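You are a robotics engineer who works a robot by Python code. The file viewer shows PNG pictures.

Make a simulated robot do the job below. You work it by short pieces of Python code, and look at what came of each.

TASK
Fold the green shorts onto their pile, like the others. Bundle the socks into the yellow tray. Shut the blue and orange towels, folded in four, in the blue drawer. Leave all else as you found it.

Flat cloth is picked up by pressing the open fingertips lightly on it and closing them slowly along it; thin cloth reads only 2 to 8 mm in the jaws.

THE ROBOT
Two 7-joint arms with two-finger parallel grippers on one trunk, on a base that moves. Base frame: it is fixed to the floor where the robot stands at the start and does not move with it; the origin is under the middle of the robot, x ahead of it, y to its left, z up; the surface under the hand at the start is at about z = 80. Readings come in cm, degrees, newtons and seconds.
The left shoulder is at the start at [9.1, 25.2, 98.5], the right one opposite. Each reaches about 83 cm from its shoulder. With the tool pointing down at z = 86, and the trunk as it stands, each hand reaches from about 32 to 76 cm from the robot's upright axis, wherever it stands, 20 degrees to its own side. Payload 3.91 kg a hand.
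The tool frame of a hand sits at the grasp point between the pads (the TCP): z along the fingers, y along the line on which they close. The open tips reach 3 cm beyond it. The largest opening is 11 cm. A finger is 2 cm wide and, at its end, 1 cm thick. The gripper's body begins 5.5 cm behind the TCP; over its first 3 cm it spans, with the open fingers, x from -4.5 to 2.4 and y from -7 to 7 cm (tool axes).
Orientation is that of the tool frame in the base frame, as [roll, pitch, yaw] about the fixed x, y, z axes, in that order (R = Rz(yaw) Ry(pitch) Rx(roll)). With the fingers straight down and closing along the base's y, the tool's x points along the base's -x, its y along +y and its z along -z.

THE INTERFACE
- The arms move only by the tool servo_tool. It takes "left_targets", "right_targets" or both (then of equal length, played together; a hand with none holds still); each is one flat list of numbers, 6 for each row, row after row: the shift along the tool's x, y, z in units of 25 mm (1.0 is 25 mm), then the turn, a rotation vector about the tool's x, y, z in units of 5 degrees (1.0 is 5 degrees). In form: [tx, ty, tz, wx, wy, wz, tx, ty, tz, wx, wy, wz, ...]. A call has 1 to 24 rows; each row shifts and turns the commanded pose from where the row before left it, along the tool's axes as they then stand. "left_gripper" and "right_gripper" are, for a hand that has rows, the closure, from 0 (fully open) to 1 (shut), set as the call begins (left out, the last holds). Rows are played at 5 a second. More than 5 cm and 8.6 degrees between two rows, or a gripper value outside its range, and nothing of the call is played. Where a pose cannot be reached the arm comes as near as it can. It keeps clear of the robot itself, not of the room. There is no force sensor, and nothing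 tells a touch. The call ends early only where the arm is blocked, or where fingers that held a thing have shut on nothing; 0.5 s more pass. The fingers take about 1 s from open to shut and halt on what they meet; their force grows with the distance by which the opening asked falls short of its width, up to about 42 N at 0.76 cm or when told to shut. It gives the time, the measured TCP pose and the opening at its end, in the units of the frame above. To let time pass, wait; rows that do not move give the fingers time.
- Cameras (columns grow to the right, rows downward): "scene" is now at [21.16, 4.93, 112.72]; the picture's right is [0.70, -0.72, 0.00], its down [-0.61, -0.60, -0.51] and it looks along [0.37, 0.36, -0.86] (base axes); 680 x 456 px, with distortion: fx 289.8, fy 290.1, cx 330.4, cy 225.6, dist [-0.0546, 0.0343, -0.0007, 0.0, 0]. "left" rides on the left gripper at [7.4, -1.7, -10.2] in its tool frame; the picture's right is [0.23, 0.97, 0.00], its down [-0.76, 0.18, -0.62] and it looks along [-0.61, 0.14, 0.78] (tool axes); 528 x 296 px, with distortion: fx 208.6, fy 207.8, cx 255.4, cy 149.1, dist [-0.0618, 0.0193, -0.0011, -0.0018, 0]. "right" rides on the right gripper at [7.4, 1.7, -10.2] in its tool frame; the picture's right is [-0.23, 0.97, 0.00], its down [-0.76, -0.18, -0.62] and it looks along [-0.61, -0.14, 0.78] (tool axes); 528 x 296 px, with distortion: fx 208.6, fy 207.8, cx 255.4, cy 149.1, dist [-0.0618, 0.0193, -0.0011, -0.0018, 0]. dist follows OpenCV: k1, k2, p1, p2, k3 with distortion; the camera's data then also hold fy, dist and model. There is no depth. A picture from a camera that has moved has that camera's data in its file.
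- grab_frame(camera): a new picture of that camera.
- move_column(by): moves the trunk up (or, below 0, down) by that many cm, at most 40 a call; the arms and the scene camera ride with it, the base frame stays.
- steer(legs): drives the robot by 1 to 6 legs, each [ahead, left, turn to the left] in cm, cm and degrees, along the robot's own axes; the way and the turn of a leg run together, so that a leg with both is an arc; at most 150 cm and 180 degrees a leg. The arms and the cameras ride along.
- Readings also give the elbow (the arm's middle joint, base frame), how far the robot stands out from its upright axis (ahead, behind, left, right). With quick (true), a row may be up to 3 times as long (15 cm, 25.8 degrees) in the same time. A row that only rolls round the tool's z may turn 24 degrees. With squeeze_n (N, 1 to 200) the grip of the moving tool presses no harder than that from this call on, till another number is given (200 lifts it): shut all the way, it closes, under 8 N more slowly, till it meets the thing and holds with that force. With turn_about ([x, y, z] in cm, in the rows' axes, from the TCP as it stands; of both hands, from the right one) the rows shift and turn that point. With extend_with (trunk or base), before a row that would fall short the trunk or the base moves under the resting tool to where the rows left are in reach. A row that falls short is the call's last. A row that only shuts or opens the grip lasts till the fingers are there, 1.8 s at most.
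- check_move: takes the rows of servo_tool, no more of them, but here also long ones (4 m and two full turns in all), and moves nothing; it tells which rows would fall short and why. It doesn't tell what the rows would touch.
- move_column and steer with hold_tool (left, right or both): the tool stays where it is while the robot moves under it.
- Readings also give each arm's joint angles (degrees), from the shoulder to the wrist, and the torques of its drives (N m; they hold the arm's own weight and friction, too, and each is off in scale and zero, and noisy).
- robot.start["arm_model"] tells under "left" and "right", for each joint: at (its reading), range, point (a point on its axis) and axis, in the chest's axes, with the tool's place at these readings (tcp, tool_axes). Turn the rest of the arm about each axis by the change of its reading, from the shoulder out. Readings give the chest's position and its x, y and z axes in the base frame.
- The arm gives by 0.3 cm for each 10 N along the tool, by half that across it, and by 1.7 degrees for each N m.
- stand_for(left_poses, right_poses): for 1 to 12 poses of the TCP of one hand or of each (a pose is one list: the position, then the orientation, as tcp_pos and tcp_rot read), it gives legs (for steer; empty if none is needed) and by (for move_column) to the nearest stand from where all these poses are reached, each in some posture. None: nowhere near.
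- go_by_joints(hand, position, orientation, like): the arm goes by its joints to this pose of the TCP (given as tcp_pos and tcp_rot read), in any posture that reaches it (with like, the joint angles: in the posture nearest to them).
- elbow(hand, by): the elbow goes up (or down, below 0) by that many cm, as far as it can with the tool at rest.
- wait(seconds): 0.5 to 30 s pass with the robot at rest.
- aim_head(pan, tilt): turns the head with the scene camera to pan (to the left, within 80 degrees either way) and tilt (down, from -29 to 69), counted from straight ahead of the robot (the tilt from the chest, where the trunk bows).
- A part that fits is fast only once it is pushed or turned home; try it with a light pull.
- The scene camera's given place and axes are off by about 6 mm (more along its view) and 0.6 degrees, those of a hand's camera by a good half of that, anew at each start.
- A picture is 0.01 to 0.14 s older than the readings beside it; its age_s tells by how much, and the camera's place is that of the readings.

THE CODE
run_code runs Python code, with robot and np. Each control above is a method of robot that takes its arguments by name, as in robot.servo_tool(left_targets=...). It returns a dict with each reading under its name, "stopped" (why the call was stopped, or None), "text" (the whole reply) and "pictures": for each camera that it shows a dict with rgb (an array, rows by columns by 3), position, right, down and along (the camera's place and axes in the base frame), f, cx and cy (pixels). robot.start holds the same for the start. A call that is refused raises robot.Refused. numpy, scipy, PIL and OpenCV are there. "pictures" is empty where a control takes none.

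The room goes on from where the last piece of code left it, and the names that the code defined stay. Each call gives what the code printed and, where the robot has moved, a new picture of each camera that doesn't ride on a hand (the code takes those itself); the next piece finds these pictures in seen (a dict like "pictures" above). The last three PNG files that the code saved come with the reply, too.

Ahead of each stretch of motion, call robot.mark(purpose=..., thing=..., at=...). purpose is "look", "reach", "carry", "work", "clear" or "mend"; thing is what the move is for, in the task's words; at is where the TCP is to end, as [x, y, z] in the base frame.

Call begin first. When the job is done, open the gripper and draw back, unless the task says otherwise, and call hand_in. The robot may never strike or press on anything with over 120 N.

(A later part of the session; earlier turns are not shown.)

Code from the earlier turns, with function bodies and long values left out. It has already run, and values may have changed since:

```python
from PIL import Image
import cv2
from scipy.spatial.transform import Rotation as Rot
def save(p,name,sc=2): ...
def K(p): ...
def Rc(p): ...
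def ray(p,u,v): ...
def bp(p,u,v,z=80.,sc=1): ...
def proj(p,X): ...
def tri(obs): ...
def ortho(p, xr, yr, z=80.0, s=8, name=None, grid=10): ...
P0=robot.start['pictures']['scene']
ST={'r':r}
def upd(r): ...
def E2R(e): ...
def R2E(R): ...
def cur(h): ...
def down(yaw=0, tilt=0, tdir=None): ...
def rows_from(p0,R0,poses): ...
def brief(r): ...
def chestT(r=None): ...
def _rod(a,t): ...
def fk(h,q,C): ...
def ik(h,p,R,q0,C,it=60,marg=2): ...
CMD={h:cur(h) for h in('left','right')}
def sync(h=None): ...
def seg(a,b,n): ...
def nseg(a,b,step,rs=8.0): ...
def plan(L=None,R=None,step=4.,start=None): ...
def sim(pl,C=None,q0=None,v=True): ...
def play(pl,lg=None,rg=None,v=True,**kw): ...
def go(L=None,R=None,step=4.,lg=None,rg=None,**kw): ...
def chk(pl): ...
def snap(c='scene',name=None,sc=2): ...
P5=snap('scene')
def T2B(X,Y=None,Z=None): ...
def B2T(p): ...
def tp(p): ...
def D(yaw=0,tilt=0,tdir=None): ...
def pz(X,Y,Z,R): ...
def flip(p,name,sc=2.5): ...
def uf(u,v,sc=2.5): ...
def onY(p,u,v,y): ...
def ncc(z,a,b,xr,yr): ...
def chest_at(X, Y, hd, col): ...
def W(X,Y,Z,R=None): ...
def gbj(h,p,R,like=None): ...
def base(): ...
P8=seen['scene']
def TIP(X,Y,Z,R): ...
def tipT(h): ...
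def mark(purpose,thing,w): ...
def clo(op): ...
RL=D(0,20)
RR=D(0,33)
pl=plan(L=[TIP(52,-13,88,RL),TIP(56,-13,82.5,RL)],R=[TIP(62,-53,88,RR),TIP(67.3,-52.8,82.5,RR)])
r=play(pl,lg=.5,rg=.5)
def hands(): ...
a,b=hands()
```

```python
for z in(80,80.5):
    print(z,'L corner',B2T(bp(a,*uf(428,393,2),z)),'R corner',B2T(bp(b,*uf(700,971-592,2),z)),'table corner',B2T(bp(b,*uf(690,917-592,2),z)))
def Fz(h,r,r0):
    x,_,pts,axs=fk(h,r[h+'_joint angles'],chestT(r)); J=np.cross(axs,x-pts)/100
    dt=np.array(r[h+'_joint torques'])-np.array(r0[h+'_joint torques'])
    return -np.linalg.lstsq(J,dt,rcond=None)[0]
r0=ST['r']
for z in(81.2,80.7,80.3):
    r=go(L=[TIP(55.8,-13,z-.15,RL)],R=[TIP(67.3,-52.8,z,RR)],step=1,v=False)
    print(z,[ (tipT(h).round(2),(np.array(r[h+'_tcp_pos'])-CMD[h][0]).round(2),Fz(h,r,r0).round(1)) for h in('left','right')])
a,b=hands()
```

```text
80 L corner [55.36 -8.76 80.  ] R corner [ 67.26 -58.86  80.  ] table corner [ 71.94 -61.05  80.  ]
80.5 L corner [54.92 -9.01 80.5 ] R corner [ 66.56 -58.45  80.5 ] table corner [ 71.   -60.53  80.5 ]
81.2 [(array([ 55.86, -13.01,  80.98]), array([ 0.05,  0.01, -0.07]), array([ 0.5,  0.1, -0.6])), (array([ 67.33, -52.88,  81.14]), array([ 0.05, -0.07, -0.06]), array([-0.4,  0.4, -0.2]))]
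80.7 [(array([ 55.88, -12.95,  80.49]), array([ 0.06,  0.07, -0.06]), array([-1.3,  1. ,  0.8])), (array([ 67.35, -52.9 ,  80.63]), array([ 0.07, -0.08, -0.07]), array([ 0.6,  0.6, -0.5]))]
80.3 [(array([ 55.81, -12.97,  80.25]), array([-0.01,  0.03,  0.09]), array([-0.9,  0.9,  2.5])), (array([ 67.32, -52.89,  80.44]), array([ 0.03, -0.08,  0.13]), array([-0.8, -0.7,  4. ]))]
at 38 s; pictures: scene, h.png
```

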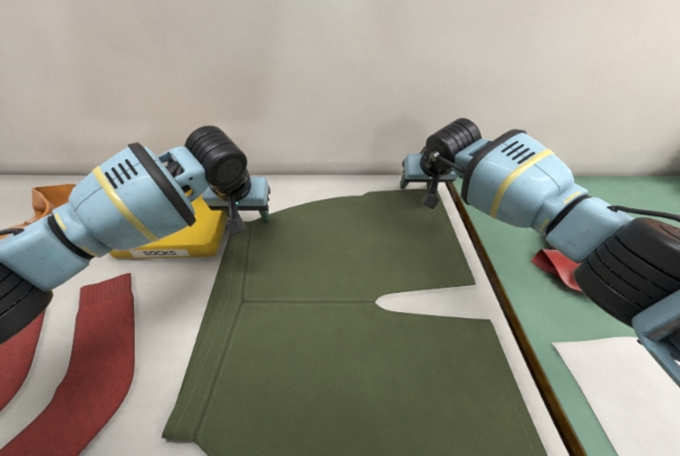

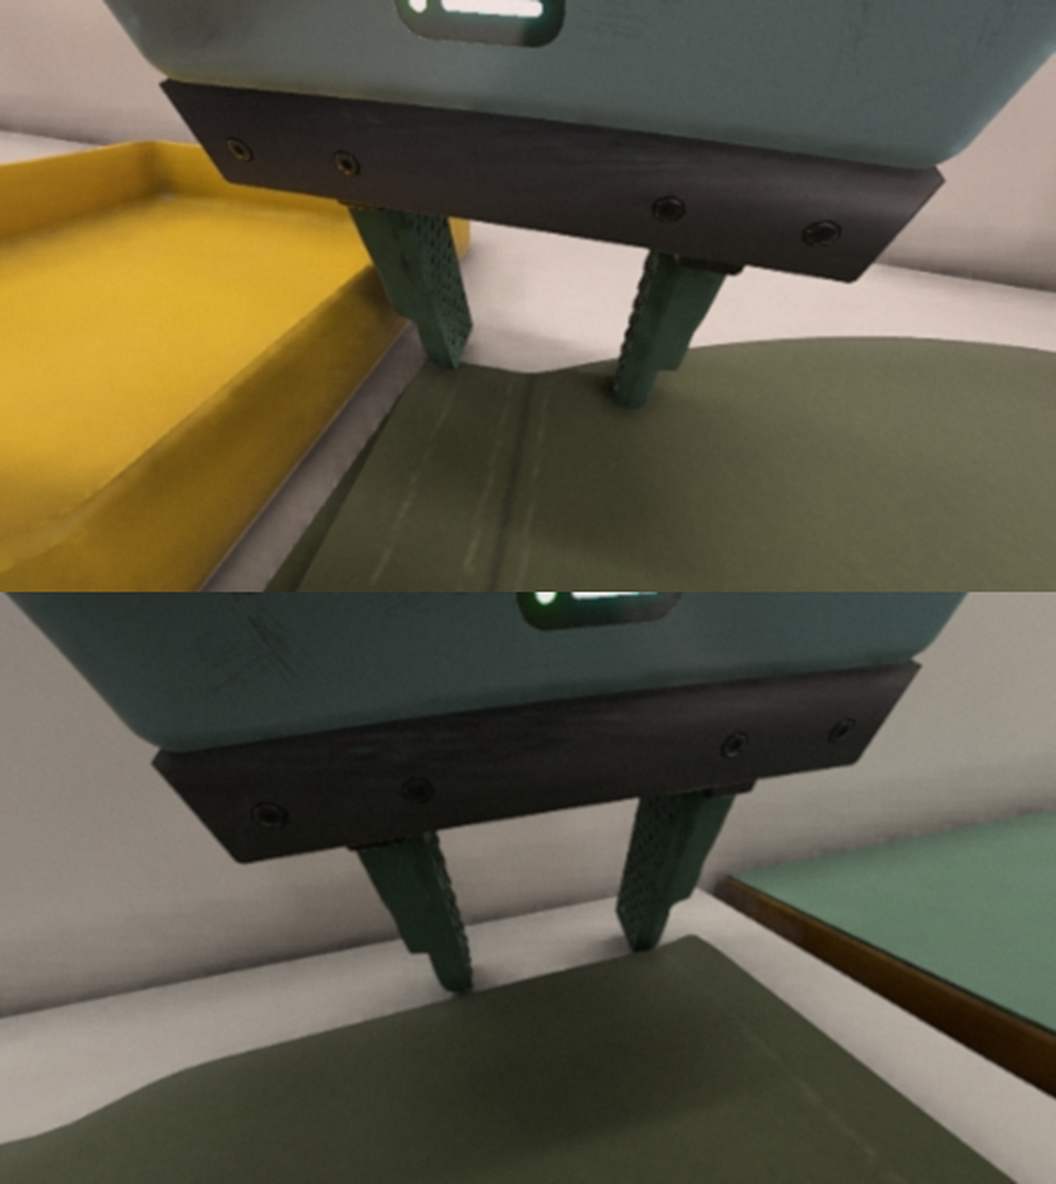

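```python
aC,bC=a,b
mark('reach','the green shorts',TIP(65.2,-53.8,80.2,RR))
r=go(L=[TIP(55.5,-13,81.2,RL),TIP(53.9,-13,81.2,RL),TIP(53.9,-13,80.0,RL)],R=[TIP(67,-53,81.3,RR),TIP(65.2,-53.8,81.3,RR),TIP(65.2,-53.8,80.2,RR)],step=1.5,v=False)
print([ (tipT(h).round(2),Fz(h,r,r0).round(1)) for h in('left','right')])
a,b=hands(); Image.open('h.png').save('a.png')
Z6=[0.]*6
def grip(l=None,r=None,n=1,**kw):
    a=dict(kw)
    if l is not None: a['left_targets']=Z6*n; a['left_gripper']=float(l)
    if r is not None: a['right_targets']=Z6*n; a['right_gripper']=float(r)
    x=upd(robot.servo_tool(**a)); print('t',x['time'],'open',x['left_opening'],x['right_opening'],x['stopped']); return x
r=grip(1,1,squeeze_n=20)
print([ (tipT(h).round(2),Fz(h,r,r0).round(1)) for h in('left','right')])
a,b=hands()
```

```text
[(array([ 53.93, -13.03,  80.26]), array([1.8, 0.4, 4.7])), (array([ 65.23, -53.82,  80.51]), array([-1.6, -0.2,  6.7]))]
t 42.7 open 1.11 0.41 None
[(array([ 53.9 , -13.15,  80.27]), array([ 1.4, -1.8,  4.5])), (array([ 65.23, -53.56,  80.5 ]), array([-3.5,  3.6,  6. ]))]
at 43 s; pictures: scene, a.png, h.png
```

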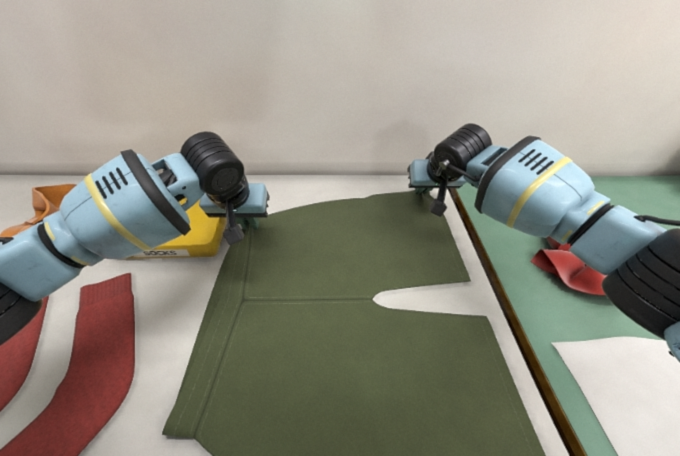

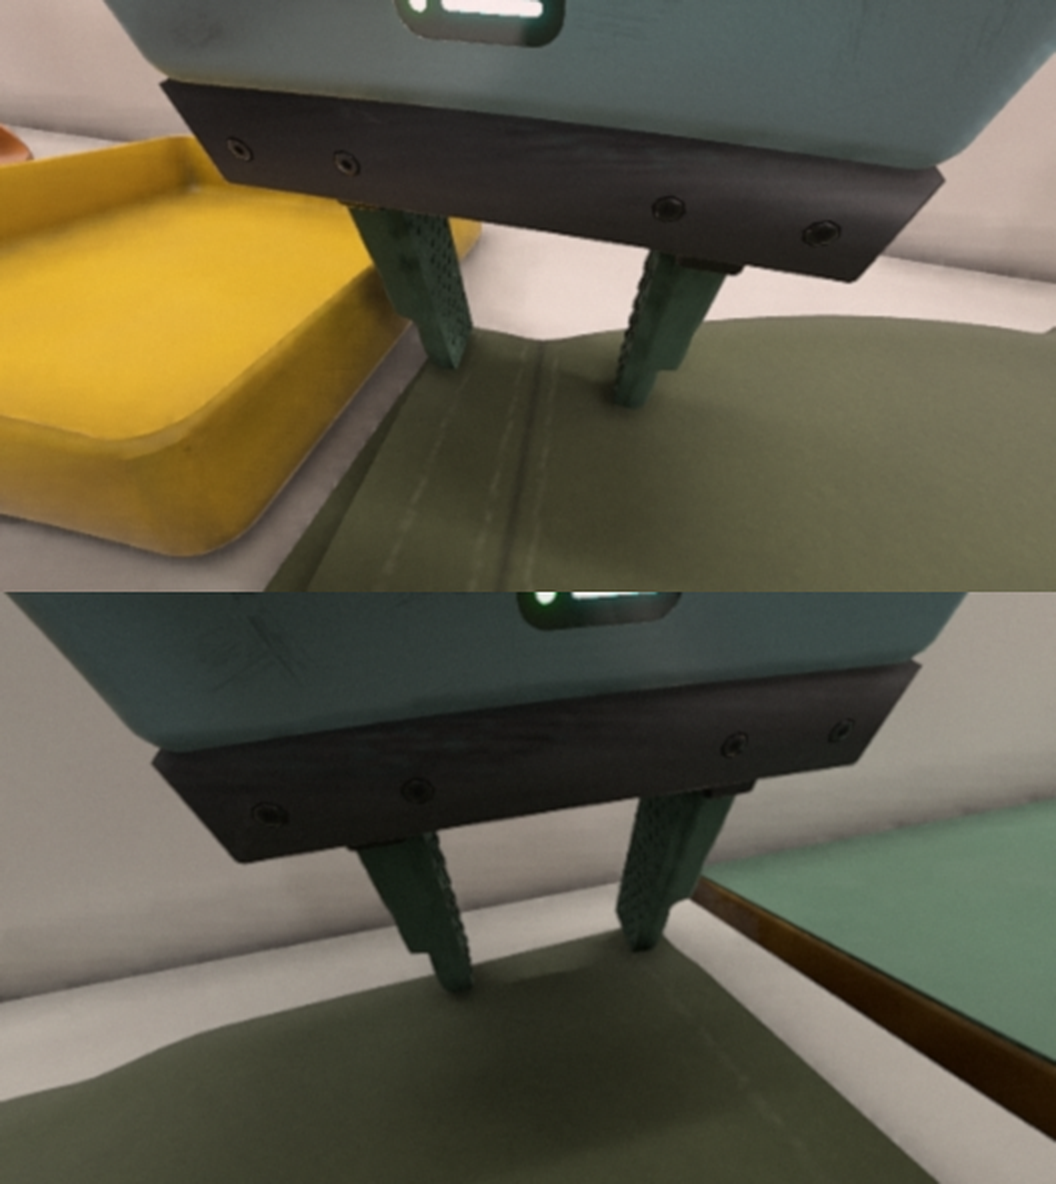

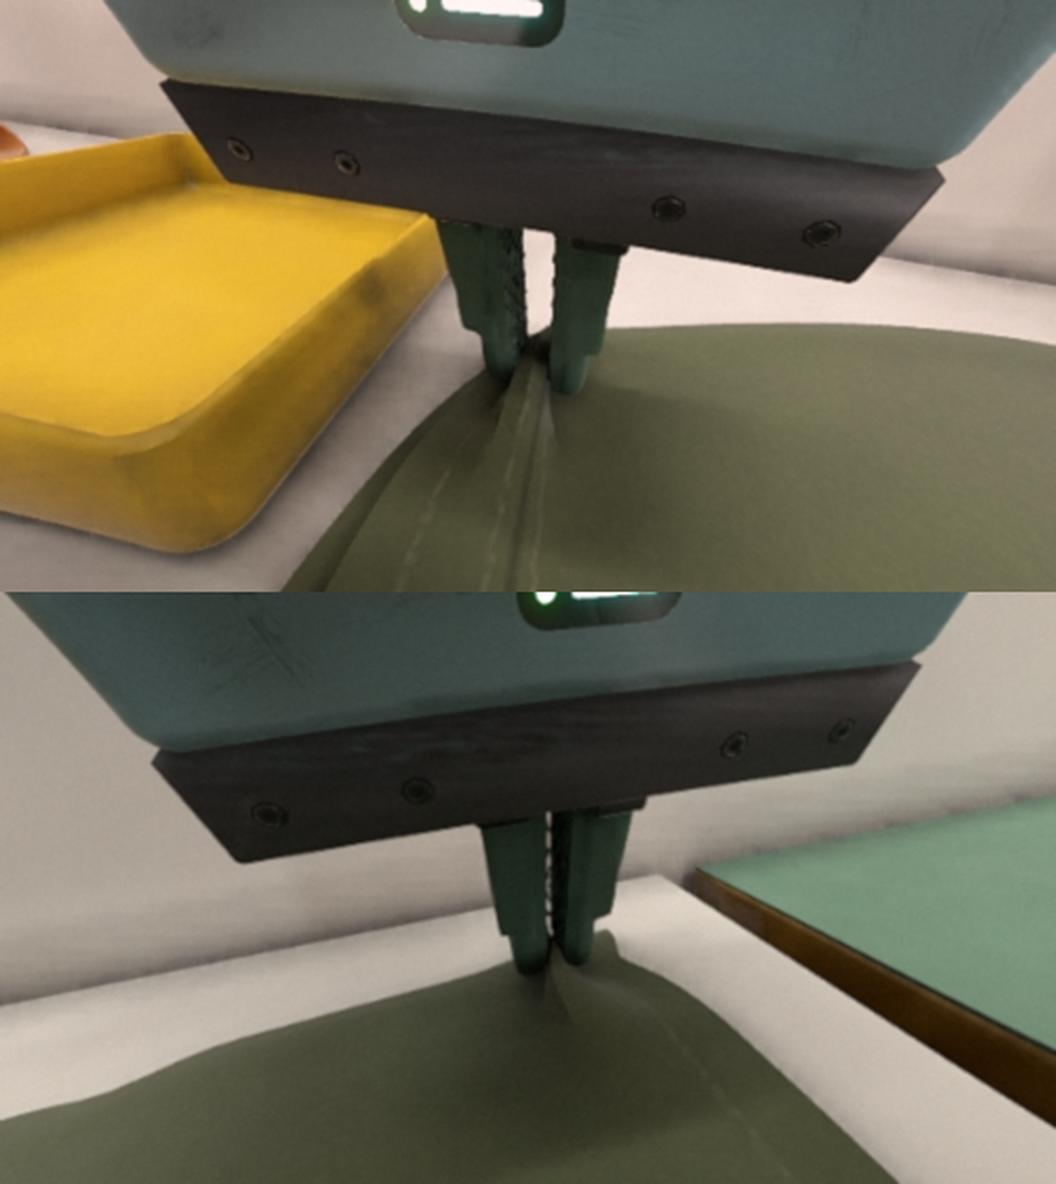

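```python
pl=plan(L=[TIP(53,-13.5,83,RL),TIP(50,-14,88.5,RL),TIP(47,-14,91.5,D(0,15))],R=[TIP(64,-53,84,RR),TIP(58,-52.5,93,D(0,28)),TIP(50,-52.5,100,D(0,20))],step=[1.5,2.5,2.5]); sim(pl); chk(pl)
mark('work','the green shorts',pl['right'][-1])
r=play(pl,squeeze_n=30)
a,b=hands()
```

```text
left 13 rows worst 0.01 0.0 q [ 106.   32.  -61.   99.   66. -105.   58.] elb [ 59.  27. 102.]
right 13 rows worst 0.01 0.0 q [ 119.   38.  -64.   93. -107.  102. -131.] elb [ 80. -54. 108.]
every row is in reach
left [85.8, 9.24, 94.33] [180.0, 14.8, -164.6] open 1.05 err [ 0.08 -0.   -0.07] q [107.8, 32.5, -63.9, 99.2, 67.8, -102.9, 59.1]
right [98.7, -27.14, 102.74] [-179.8, 20.1, -164.3] open 0.41 err [ 0.04 -0.02 -0.08] q [118.2, 37.6, -64.0, 93.7, -107.6, 102.0, -130.6]
at 46 s; pictures: scene, h.png
```

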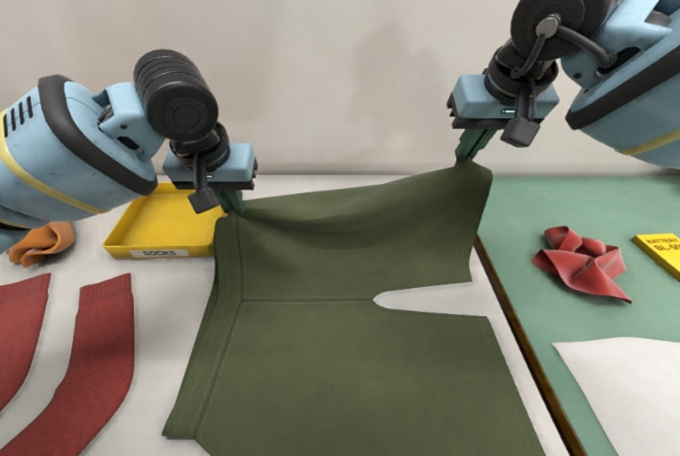

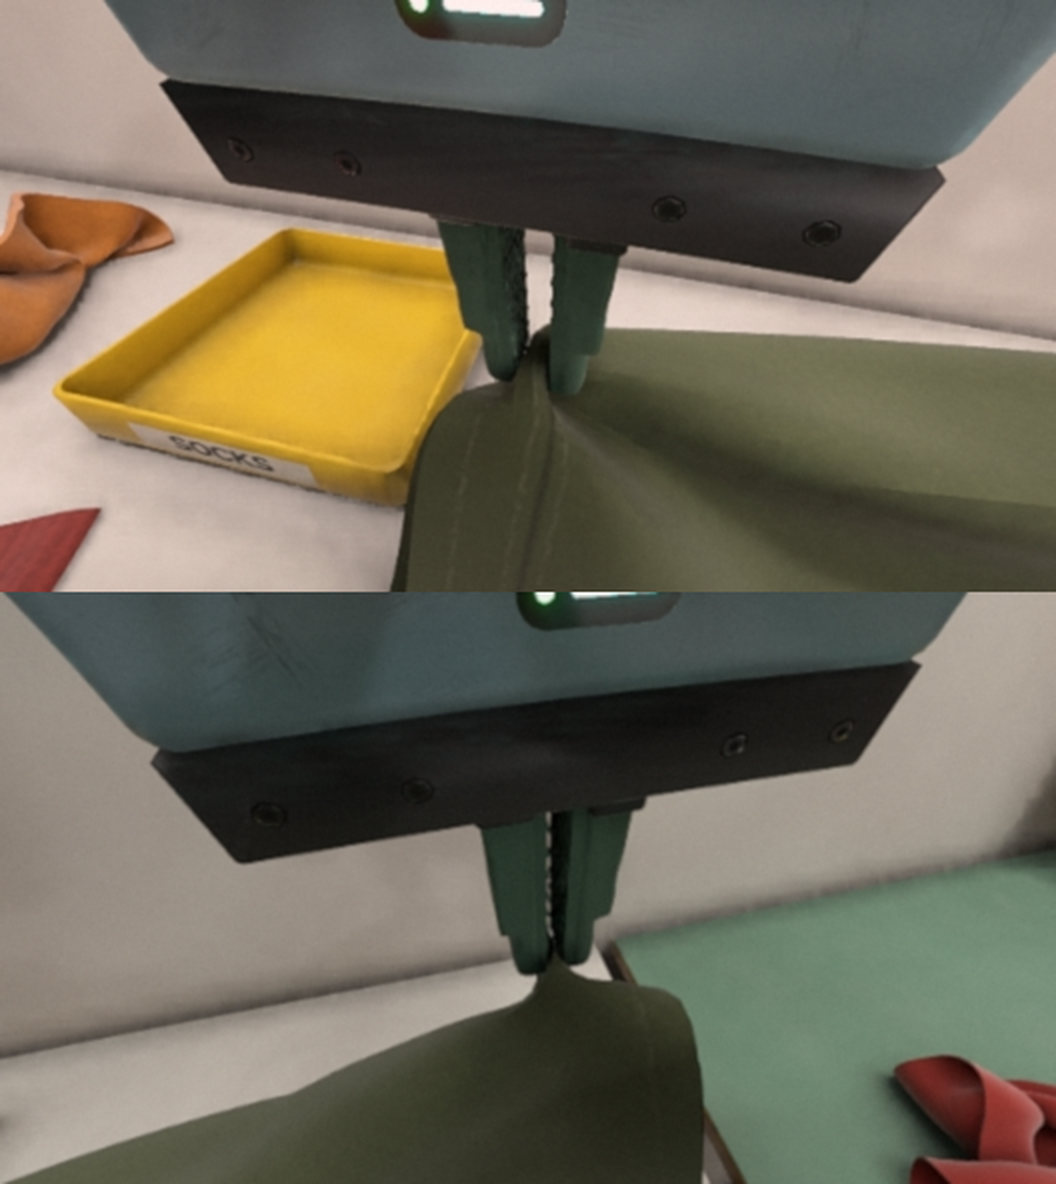

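```python
def tipB(h,off=(0,0,3)): p,R=cur(h); return p+R.apply(off)
def zoom(p,pts,name,half=30,sc=8):
    ims=[]
    for X in pts:
        u,v=proj(p,X); u0,v0=int(u)-half,int(v)-half
        im=cv2.warpAffine(p['rgb'],np.array([[sc,0,-u0*sc+sc/2-.5],[0,sc,-v0*sc+sc/2-.5]],float),(2*half*sc,2*half*sc),flags=cv2.INTER_CUBIC)
        cv2.drawMarker(im,(int((u-u0+.5)*sc),int((v-v0+.5)*sc)),(255,0,255),0,14,1); cv2.putText(im,f'{u0},{v0}',(3,14),0,.5,(255,0,0),1); ims.append(im)
    Image.fromarray(np.hstack(ims)).save(name)
P9=seen['scene']; T9=[tipB('left'),tipB('right')]; zoom(P9,T9,'a.png')
mark('work','the green shorts',TIP(30,-52.5,100,D(0,20)))
r=upd(robot.steer(legs=[[-20,0,0]])); sync(); brief(r); print(base(),tipT('left'),tipT('right'))
P10=snap('scene'); ortho(tp(P10),(-5,80),(-70,15),z=80.2,s=11,name='b.png');
```

```text
t 47.9 stopped None
  left [66.53, 3.9, 94.36] [-180.0, 14.9, -164.9] open 1.05 q [107.8, 32.5, -63.9, 99.2, 67.8, -102.9, 59.1] elb [40.23, 22.1, 102.6]
  right [79.32, -32.48, 102.79] [-179.8, 20.1, -164.5] open 0.41 q [118.2, 37.5, -64.0, 93.6, -107.7, 102.0, -130.6] elb [60.71, -59.51, 108.0]
  base [15.51, -26.32, 14.8] chest [20.81, -25.14, 109.1] [0.8283, 0.2181, -0.5161] travel [-34.4, 17.0] out [62.0, 31.0, 48.0, 51.0]
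[-30.94 -29.51  -0.7 ] [ 27.07 -14.03  91.46] [ 29.94 -52.51  99.97]
at 48 s; pictures: scene, a.png, b.png
```

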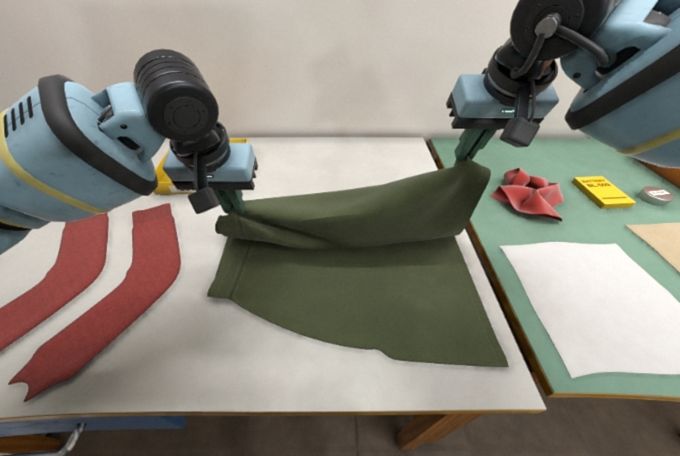

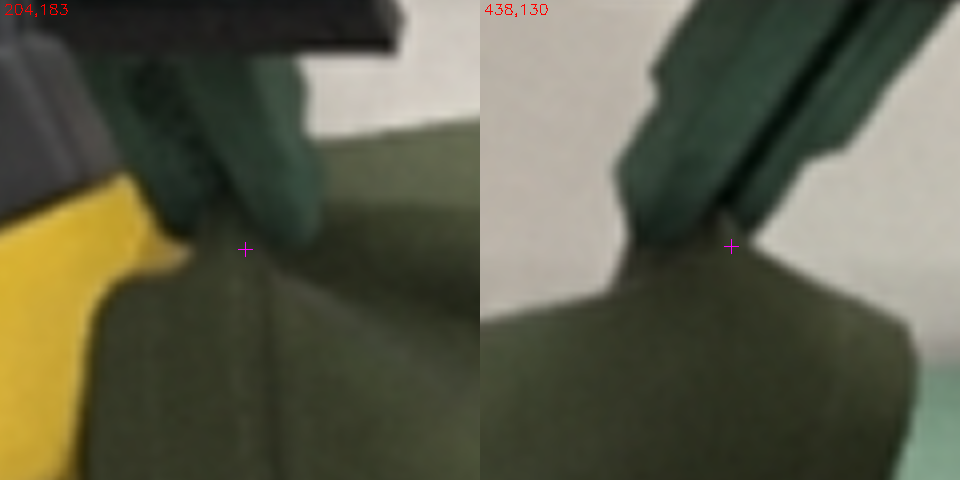

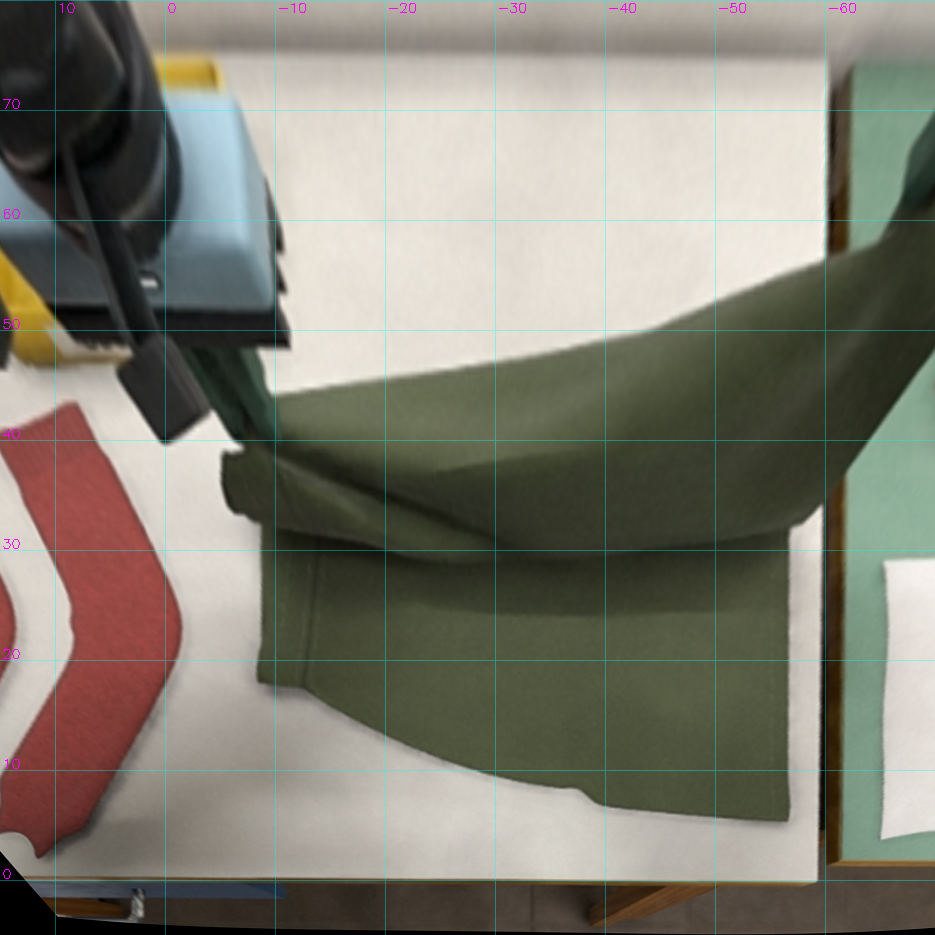

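```python
CAMFIX=Rot.from_rotvec(np.radians([-0.62,0.22,0]))
def fix(p):
    q=dict(p); M=(Rot.from_matrix(Rc(p).T)*CAMFIX).as_matrix()
    q['right'],q['down'],q['along']=M[:,0],M[:,1],M[:,2]; return q
print([proj(fix(P9),X)-proj(P9,X) for X in T9])
for P,n in((P8,'P8'),(P5,'P5')):
    for X in([57.8,-8.7],[69.4,-57.3],[5,-56.8],[17.8,-8.6]):
        uv=proj(P8,T2B(X[0],X[1],80.2))
        if n=='P8': print(X,B2T(bp(fix(P8),*uv,80.2)))
for tl in(20,35,45):
    pl=plan(L=[TIP(22,-13.5,88,D(0,tl)),TIP(18.3,-13,83,D(0,tl))],R=[TIP(17,-52.5,95,D(0,tl)),TIP(6,-52.8,83,D(0,tl))]); sim(pl); chk(pl)
```

```text
[array([-1.27, -3.15]), array([-1.02, -3.14])]
[57.8, -8.7] [56.44 -9.29 80.2 ]
[69.4, -57.3] [ 67.77 -57.29  80.2 ]
[5, -56.8] [  4.32 -56.96  80.2 ]
[17.8, -8.6] [17.13 -8.92 80.2 ]
left 9 rows worst 0.0 0.0 q [ 95.  43. -69. 124.  56. -98.  73.] elb [34. 26. 98.]
right 9 rows worst 2.01 5.0 q [  89.   57.  -65.  142. -118.   99. -103.] elb [ 53. -70.  98.]
right hand would fall short: row 8, 9 (row 8: joint 4 at its end (1 is at the shoulder); short by 0.9 cm and 0.0 degrees; the last pose is in reach with the trunk moved by 10.0 cm; with extend_with the robot looks for a place from which the rows are in reach)
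left 9 rows worst 0.0 0.0 q [ 92.  46. -73. 133.  37. -94.  79.] elb [32. 27. 97.]
right 9 rows worst 5.12 11.0 q [  61.   43.  -40.  142. -142.  113. -119.] elb [ 49. -66.  87.]
right hand would fall short: row 6, 7, 8, 9 (row 6: joint 4 at its end (1 is at the shoulder); short by 2.0 cm and 0.0 degrees; the last pose is in reach with the trunk moved by 10.0 cm; with extend_with the robot looks for a place from which the rows are in reach)
left 9 rows worst 0.0 0.0 q [ 90.  47. -78. 137.  22. -93.  83.] elb [31. 27. 96.]
right 9 rows worst 7.34 12.1 q [  58.   41.  -47.  142. -162.  109. -119.] elb [ 47. -65.  85.]
right hand would fall short: row 5, 6, 7, 8, 9 (row 5: joint 4 at its end (1 is at the shoulder); short by 3.0 cm and 0.0 degrees; the last pose is in reach with the trunk moved by 10.0 cm; with extend_with the robot looks for a place from which the rows are in reach)
at 48 s; pictures: scene
```

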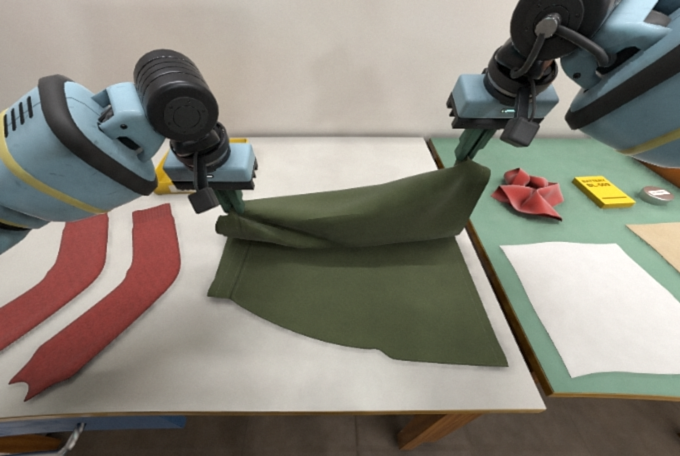

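```python
_snap=snap
def snap(c='scene',name=None,sc=2):
    p=_snap(c,name,sc); return fix(p) if c=='scene' else p
mark('work','the green shorts',TIP(6,-52.8,83,D(0,40)))
r=upd(robot.move_column(by=12,hold_tool='both')); sync(); brief(r)
pl=plan(L=[TIP(22,-13.5,88.5,D(0,30)),TIP(18.5,-13,84,D(0,40))],R=[TIP(17,-52.5,95,D(0,30)),TIP(6.5,-52.8,84.5,D(0,40))],step=2.5); sim(pl); chk(pl)
```

```text
t 51.0 stopped None
  left [66.52, 3.9, 94.22] [179.7, 14.9, -165.0] open 1.05 q [87.8, 31.0, -74.1, 89.1, 60.0, -86.2, 55.2] elb [36.51, 20.21, 111.1]
  right [79.35, -32.46, 102.66] [-179.7, 20.1, -164.4] open 0.41 q [96.9, 37.4, -73.5, 88.8, -114.5, 86.0, -132.1] elb [57.1, -60.19, 116.1]
  base [15.47, -26.33, 14.8] chest [17.4, -26.06, 121.45] [0.9181, 0.2418, -0.314] travel [-46.4, 5.0] out [62.0, 28.0, 47.0, 51.0]
left 13 rows worst 0.0 0.0 q [ 71.  44. -84. 118.  17. -77.  82.] elb [ 28.  24. 105.]
right 13 rows worst 0.78 5.2 q [ 116.   38. -145.  139. -162.   74.  -54.] elb [ 57. -62. 122.]
right hand would fall short: row 12, 13 (row 12: joint 5 at its end (1 is at the shoulder); short by 1.0 cm and 1.0 degrees; another posture of the arm reaches the last pose; with extend_with the robot looks for a place from which the rows are in reach)
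at 51 s; pictures: scene
```

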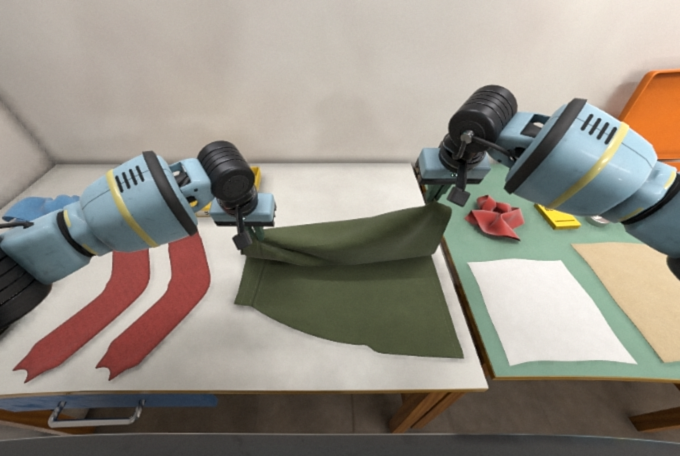

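```python
pl=plan(L=[TIP(22,-13.5,88.5,D(0,28)),TIP(18.5,-13,84,D(0,35))],R=[TIP(17,-52.5,95,D(0,24)),TIP(6.5,-52.8,84.5,D(0,27))],step=2.5); sim(pl); chk(pl)
r=play(pl)
a,b=hands(); P=snap(); ortho(tp(P),(-5,55),(-70,5),z=80.5,s=14,name='b.png');
```

```text
left 13 rows worst 0.0 0.0 q [ 72.  43. -83. 117.  25. -78.  79.] elb [ 28.  24. 106.]
right 13 rows worst 0.0 0.0 q [  71.   59.  -87.  137. -152.   80.  -98.] elb [ 48. -72. 109.]
every row is in reach
left [57.01, 2.02, 86.55] [-179.2, 34.9, -164.3] open 1.05 err [-0.07 -0.32  0.09] q [72.0, 42.9, -82.5, 117.1, 24.6, -77.3, 79.2]
right [56.46, -38.91, 87.24] [179.6, 26.9, -164.6] open 0.41 err [-0.04  0.21  0.07] q [69.8, 58.4, -86.0, 136.4, -151.5, 79.7, -98.2]
at 55 s; pictures: scene, h.png, b.png
```

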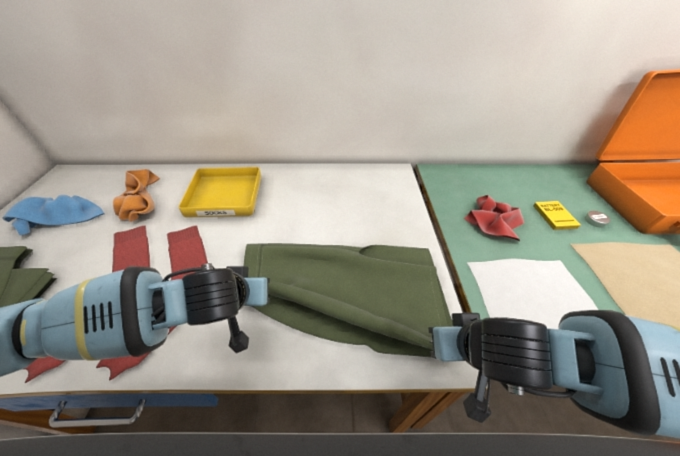

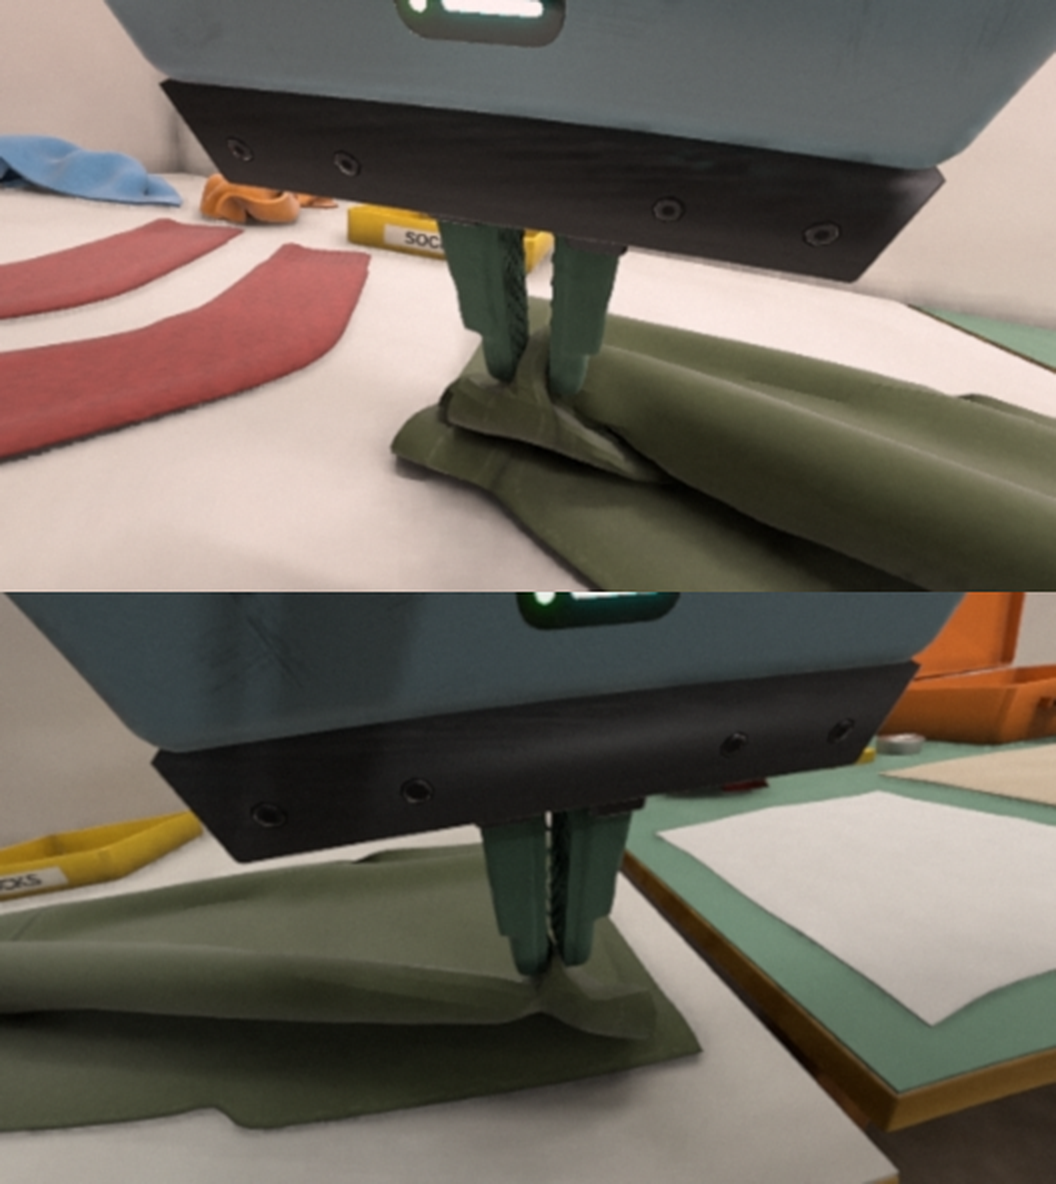

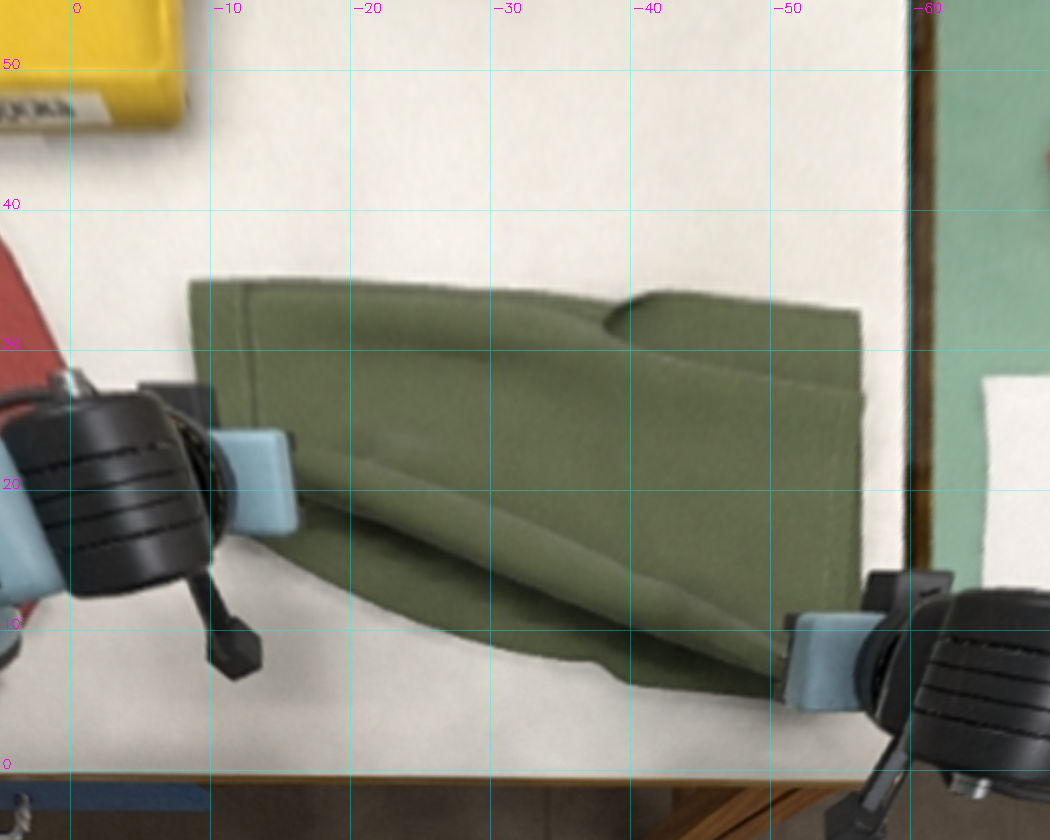

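```python
R3=D(0,30)
pl=plan(L=[TIP(25,-13.7,91,R3),TIP(33,-13.7,96,R3),TIP(37.5,-13.7,96.8,R3)],R=[TIP(15,-52,97,R3),TIP(29,-52,106,R3),TIP(37.5,-52,107.5,R3)],step=3.5); sim(pl); chk(pl)
mark('mend','the green shorts',pl['right'][-1])
r=play(pl)
a,b=hands(); P=snap('scene','a.png')
```

```text
left 13 rows worst 0.0 0.0 q [ 93.  26. -73.  75.  52. -76.  49.] elb [ 39.  18. 114.]
right 13 rows worst 0.0 0.0 q [ 103.   30.  -71.   75. -119.   82. -139.] elb [ 58. -56. 119.]
every row is in reach
left [75.81, 6.85, 99.5] [-179.6, 30.0, -164.2] open 1.05 err [0.02 0.05 0.1 ] q [93.1, 25.9, -73.1, 75.4, 52.1, -75.7, 49.2]
right [86.05, -30.13, 110.15] [179.9, 30.0, -164.6] open 0.41 err [ 0.03 -0.02  0.05] q [103.2, 30.5, -70.8, 75.3, -118.5, 82.2, -139.0]
at 59 s; pictures: scene, h.png, a.png
```

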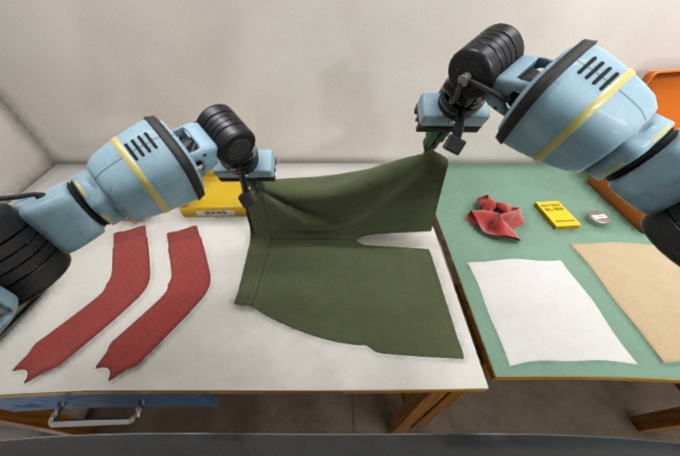

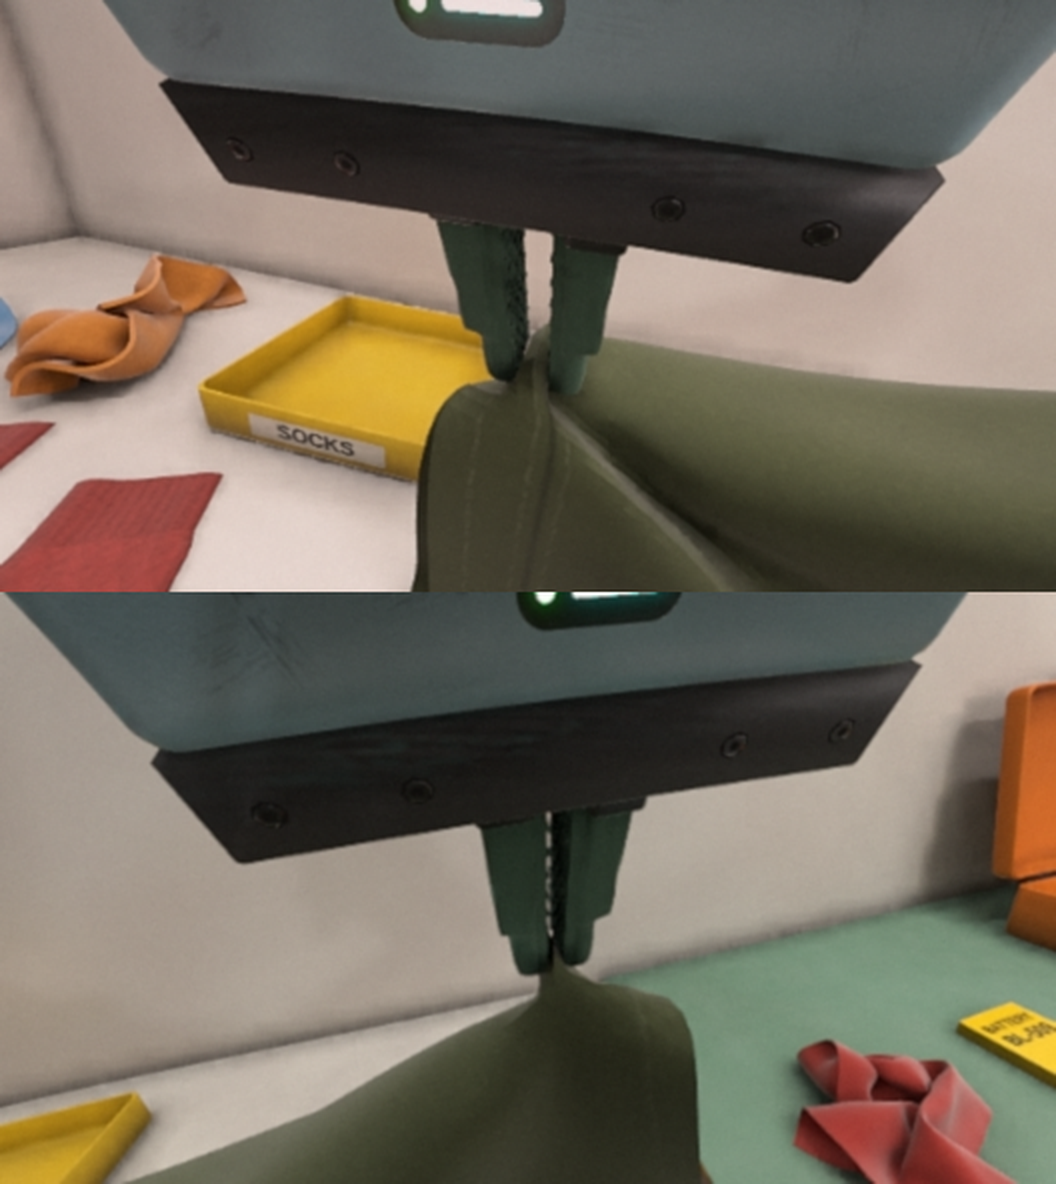

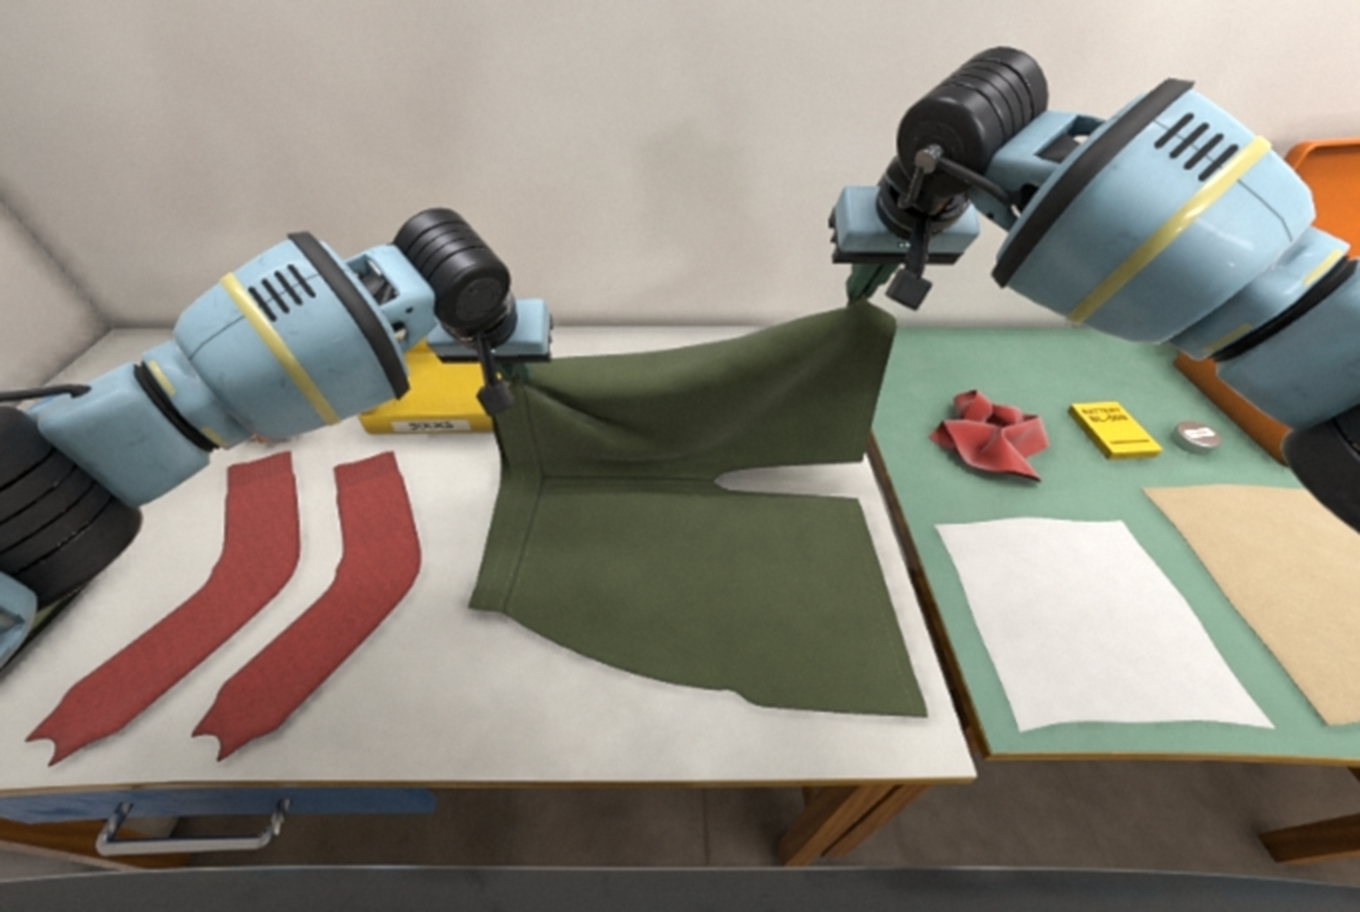

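```python
Ls=[(33.5,96.6,35),(30,95,40),(25.5,91.3,45),(22,86.5,48),(20.3,83,48)]
Rs=[(32,107.3,35),(26.5,105,40),(18.5,98,38),(11.5,90,32),(8.3,83.5,29)]
pl=plan(L=[TIP(x,-13.5,z,D(0,t)) for x,z,t in Ls],R=[TIP(x,-52.2,z,D(0,t)) for x,z,t in Rs],step=3); sim(pl); chk(pl)
mark('work','the green shorts',pl['right'][-1])
r=play(pl)
a,b=hands(); P=snap(); ortho(tp(P),(-5,55),(-70,5),z=80.5,s=14,name='b.png');
```

```text
left 16 rows worst 0.0 0.0 q [ 68.  42. -86. 115.   5. -74.  86.] elb [ 28.  23. 104.]
right 16 rows worst 0.0 0.0 q [  70.   56.  -87.  133. -154.   78.  -98.] elb [ 48. -71. 108.]
every row is in reach
left [58.48, 2.02, 85.19] [-179.5, 48.0, -164.3] open 1.05 err [ 0.02 -0.18  0.18] q [67.0, 41.7, -84.5, 115.2, 4.6, -73.9, 85.2]
right [57.96, -38.0, 86.21] [179.7, 29.4, -164.8] open 0.41 err [-0.02  0.09  0.09] q [68.8, 56.4, -86.1, 133.2, -155.0, 78.3, -97.9]
at 64 s; pictures: scene, h.png, b.png
```

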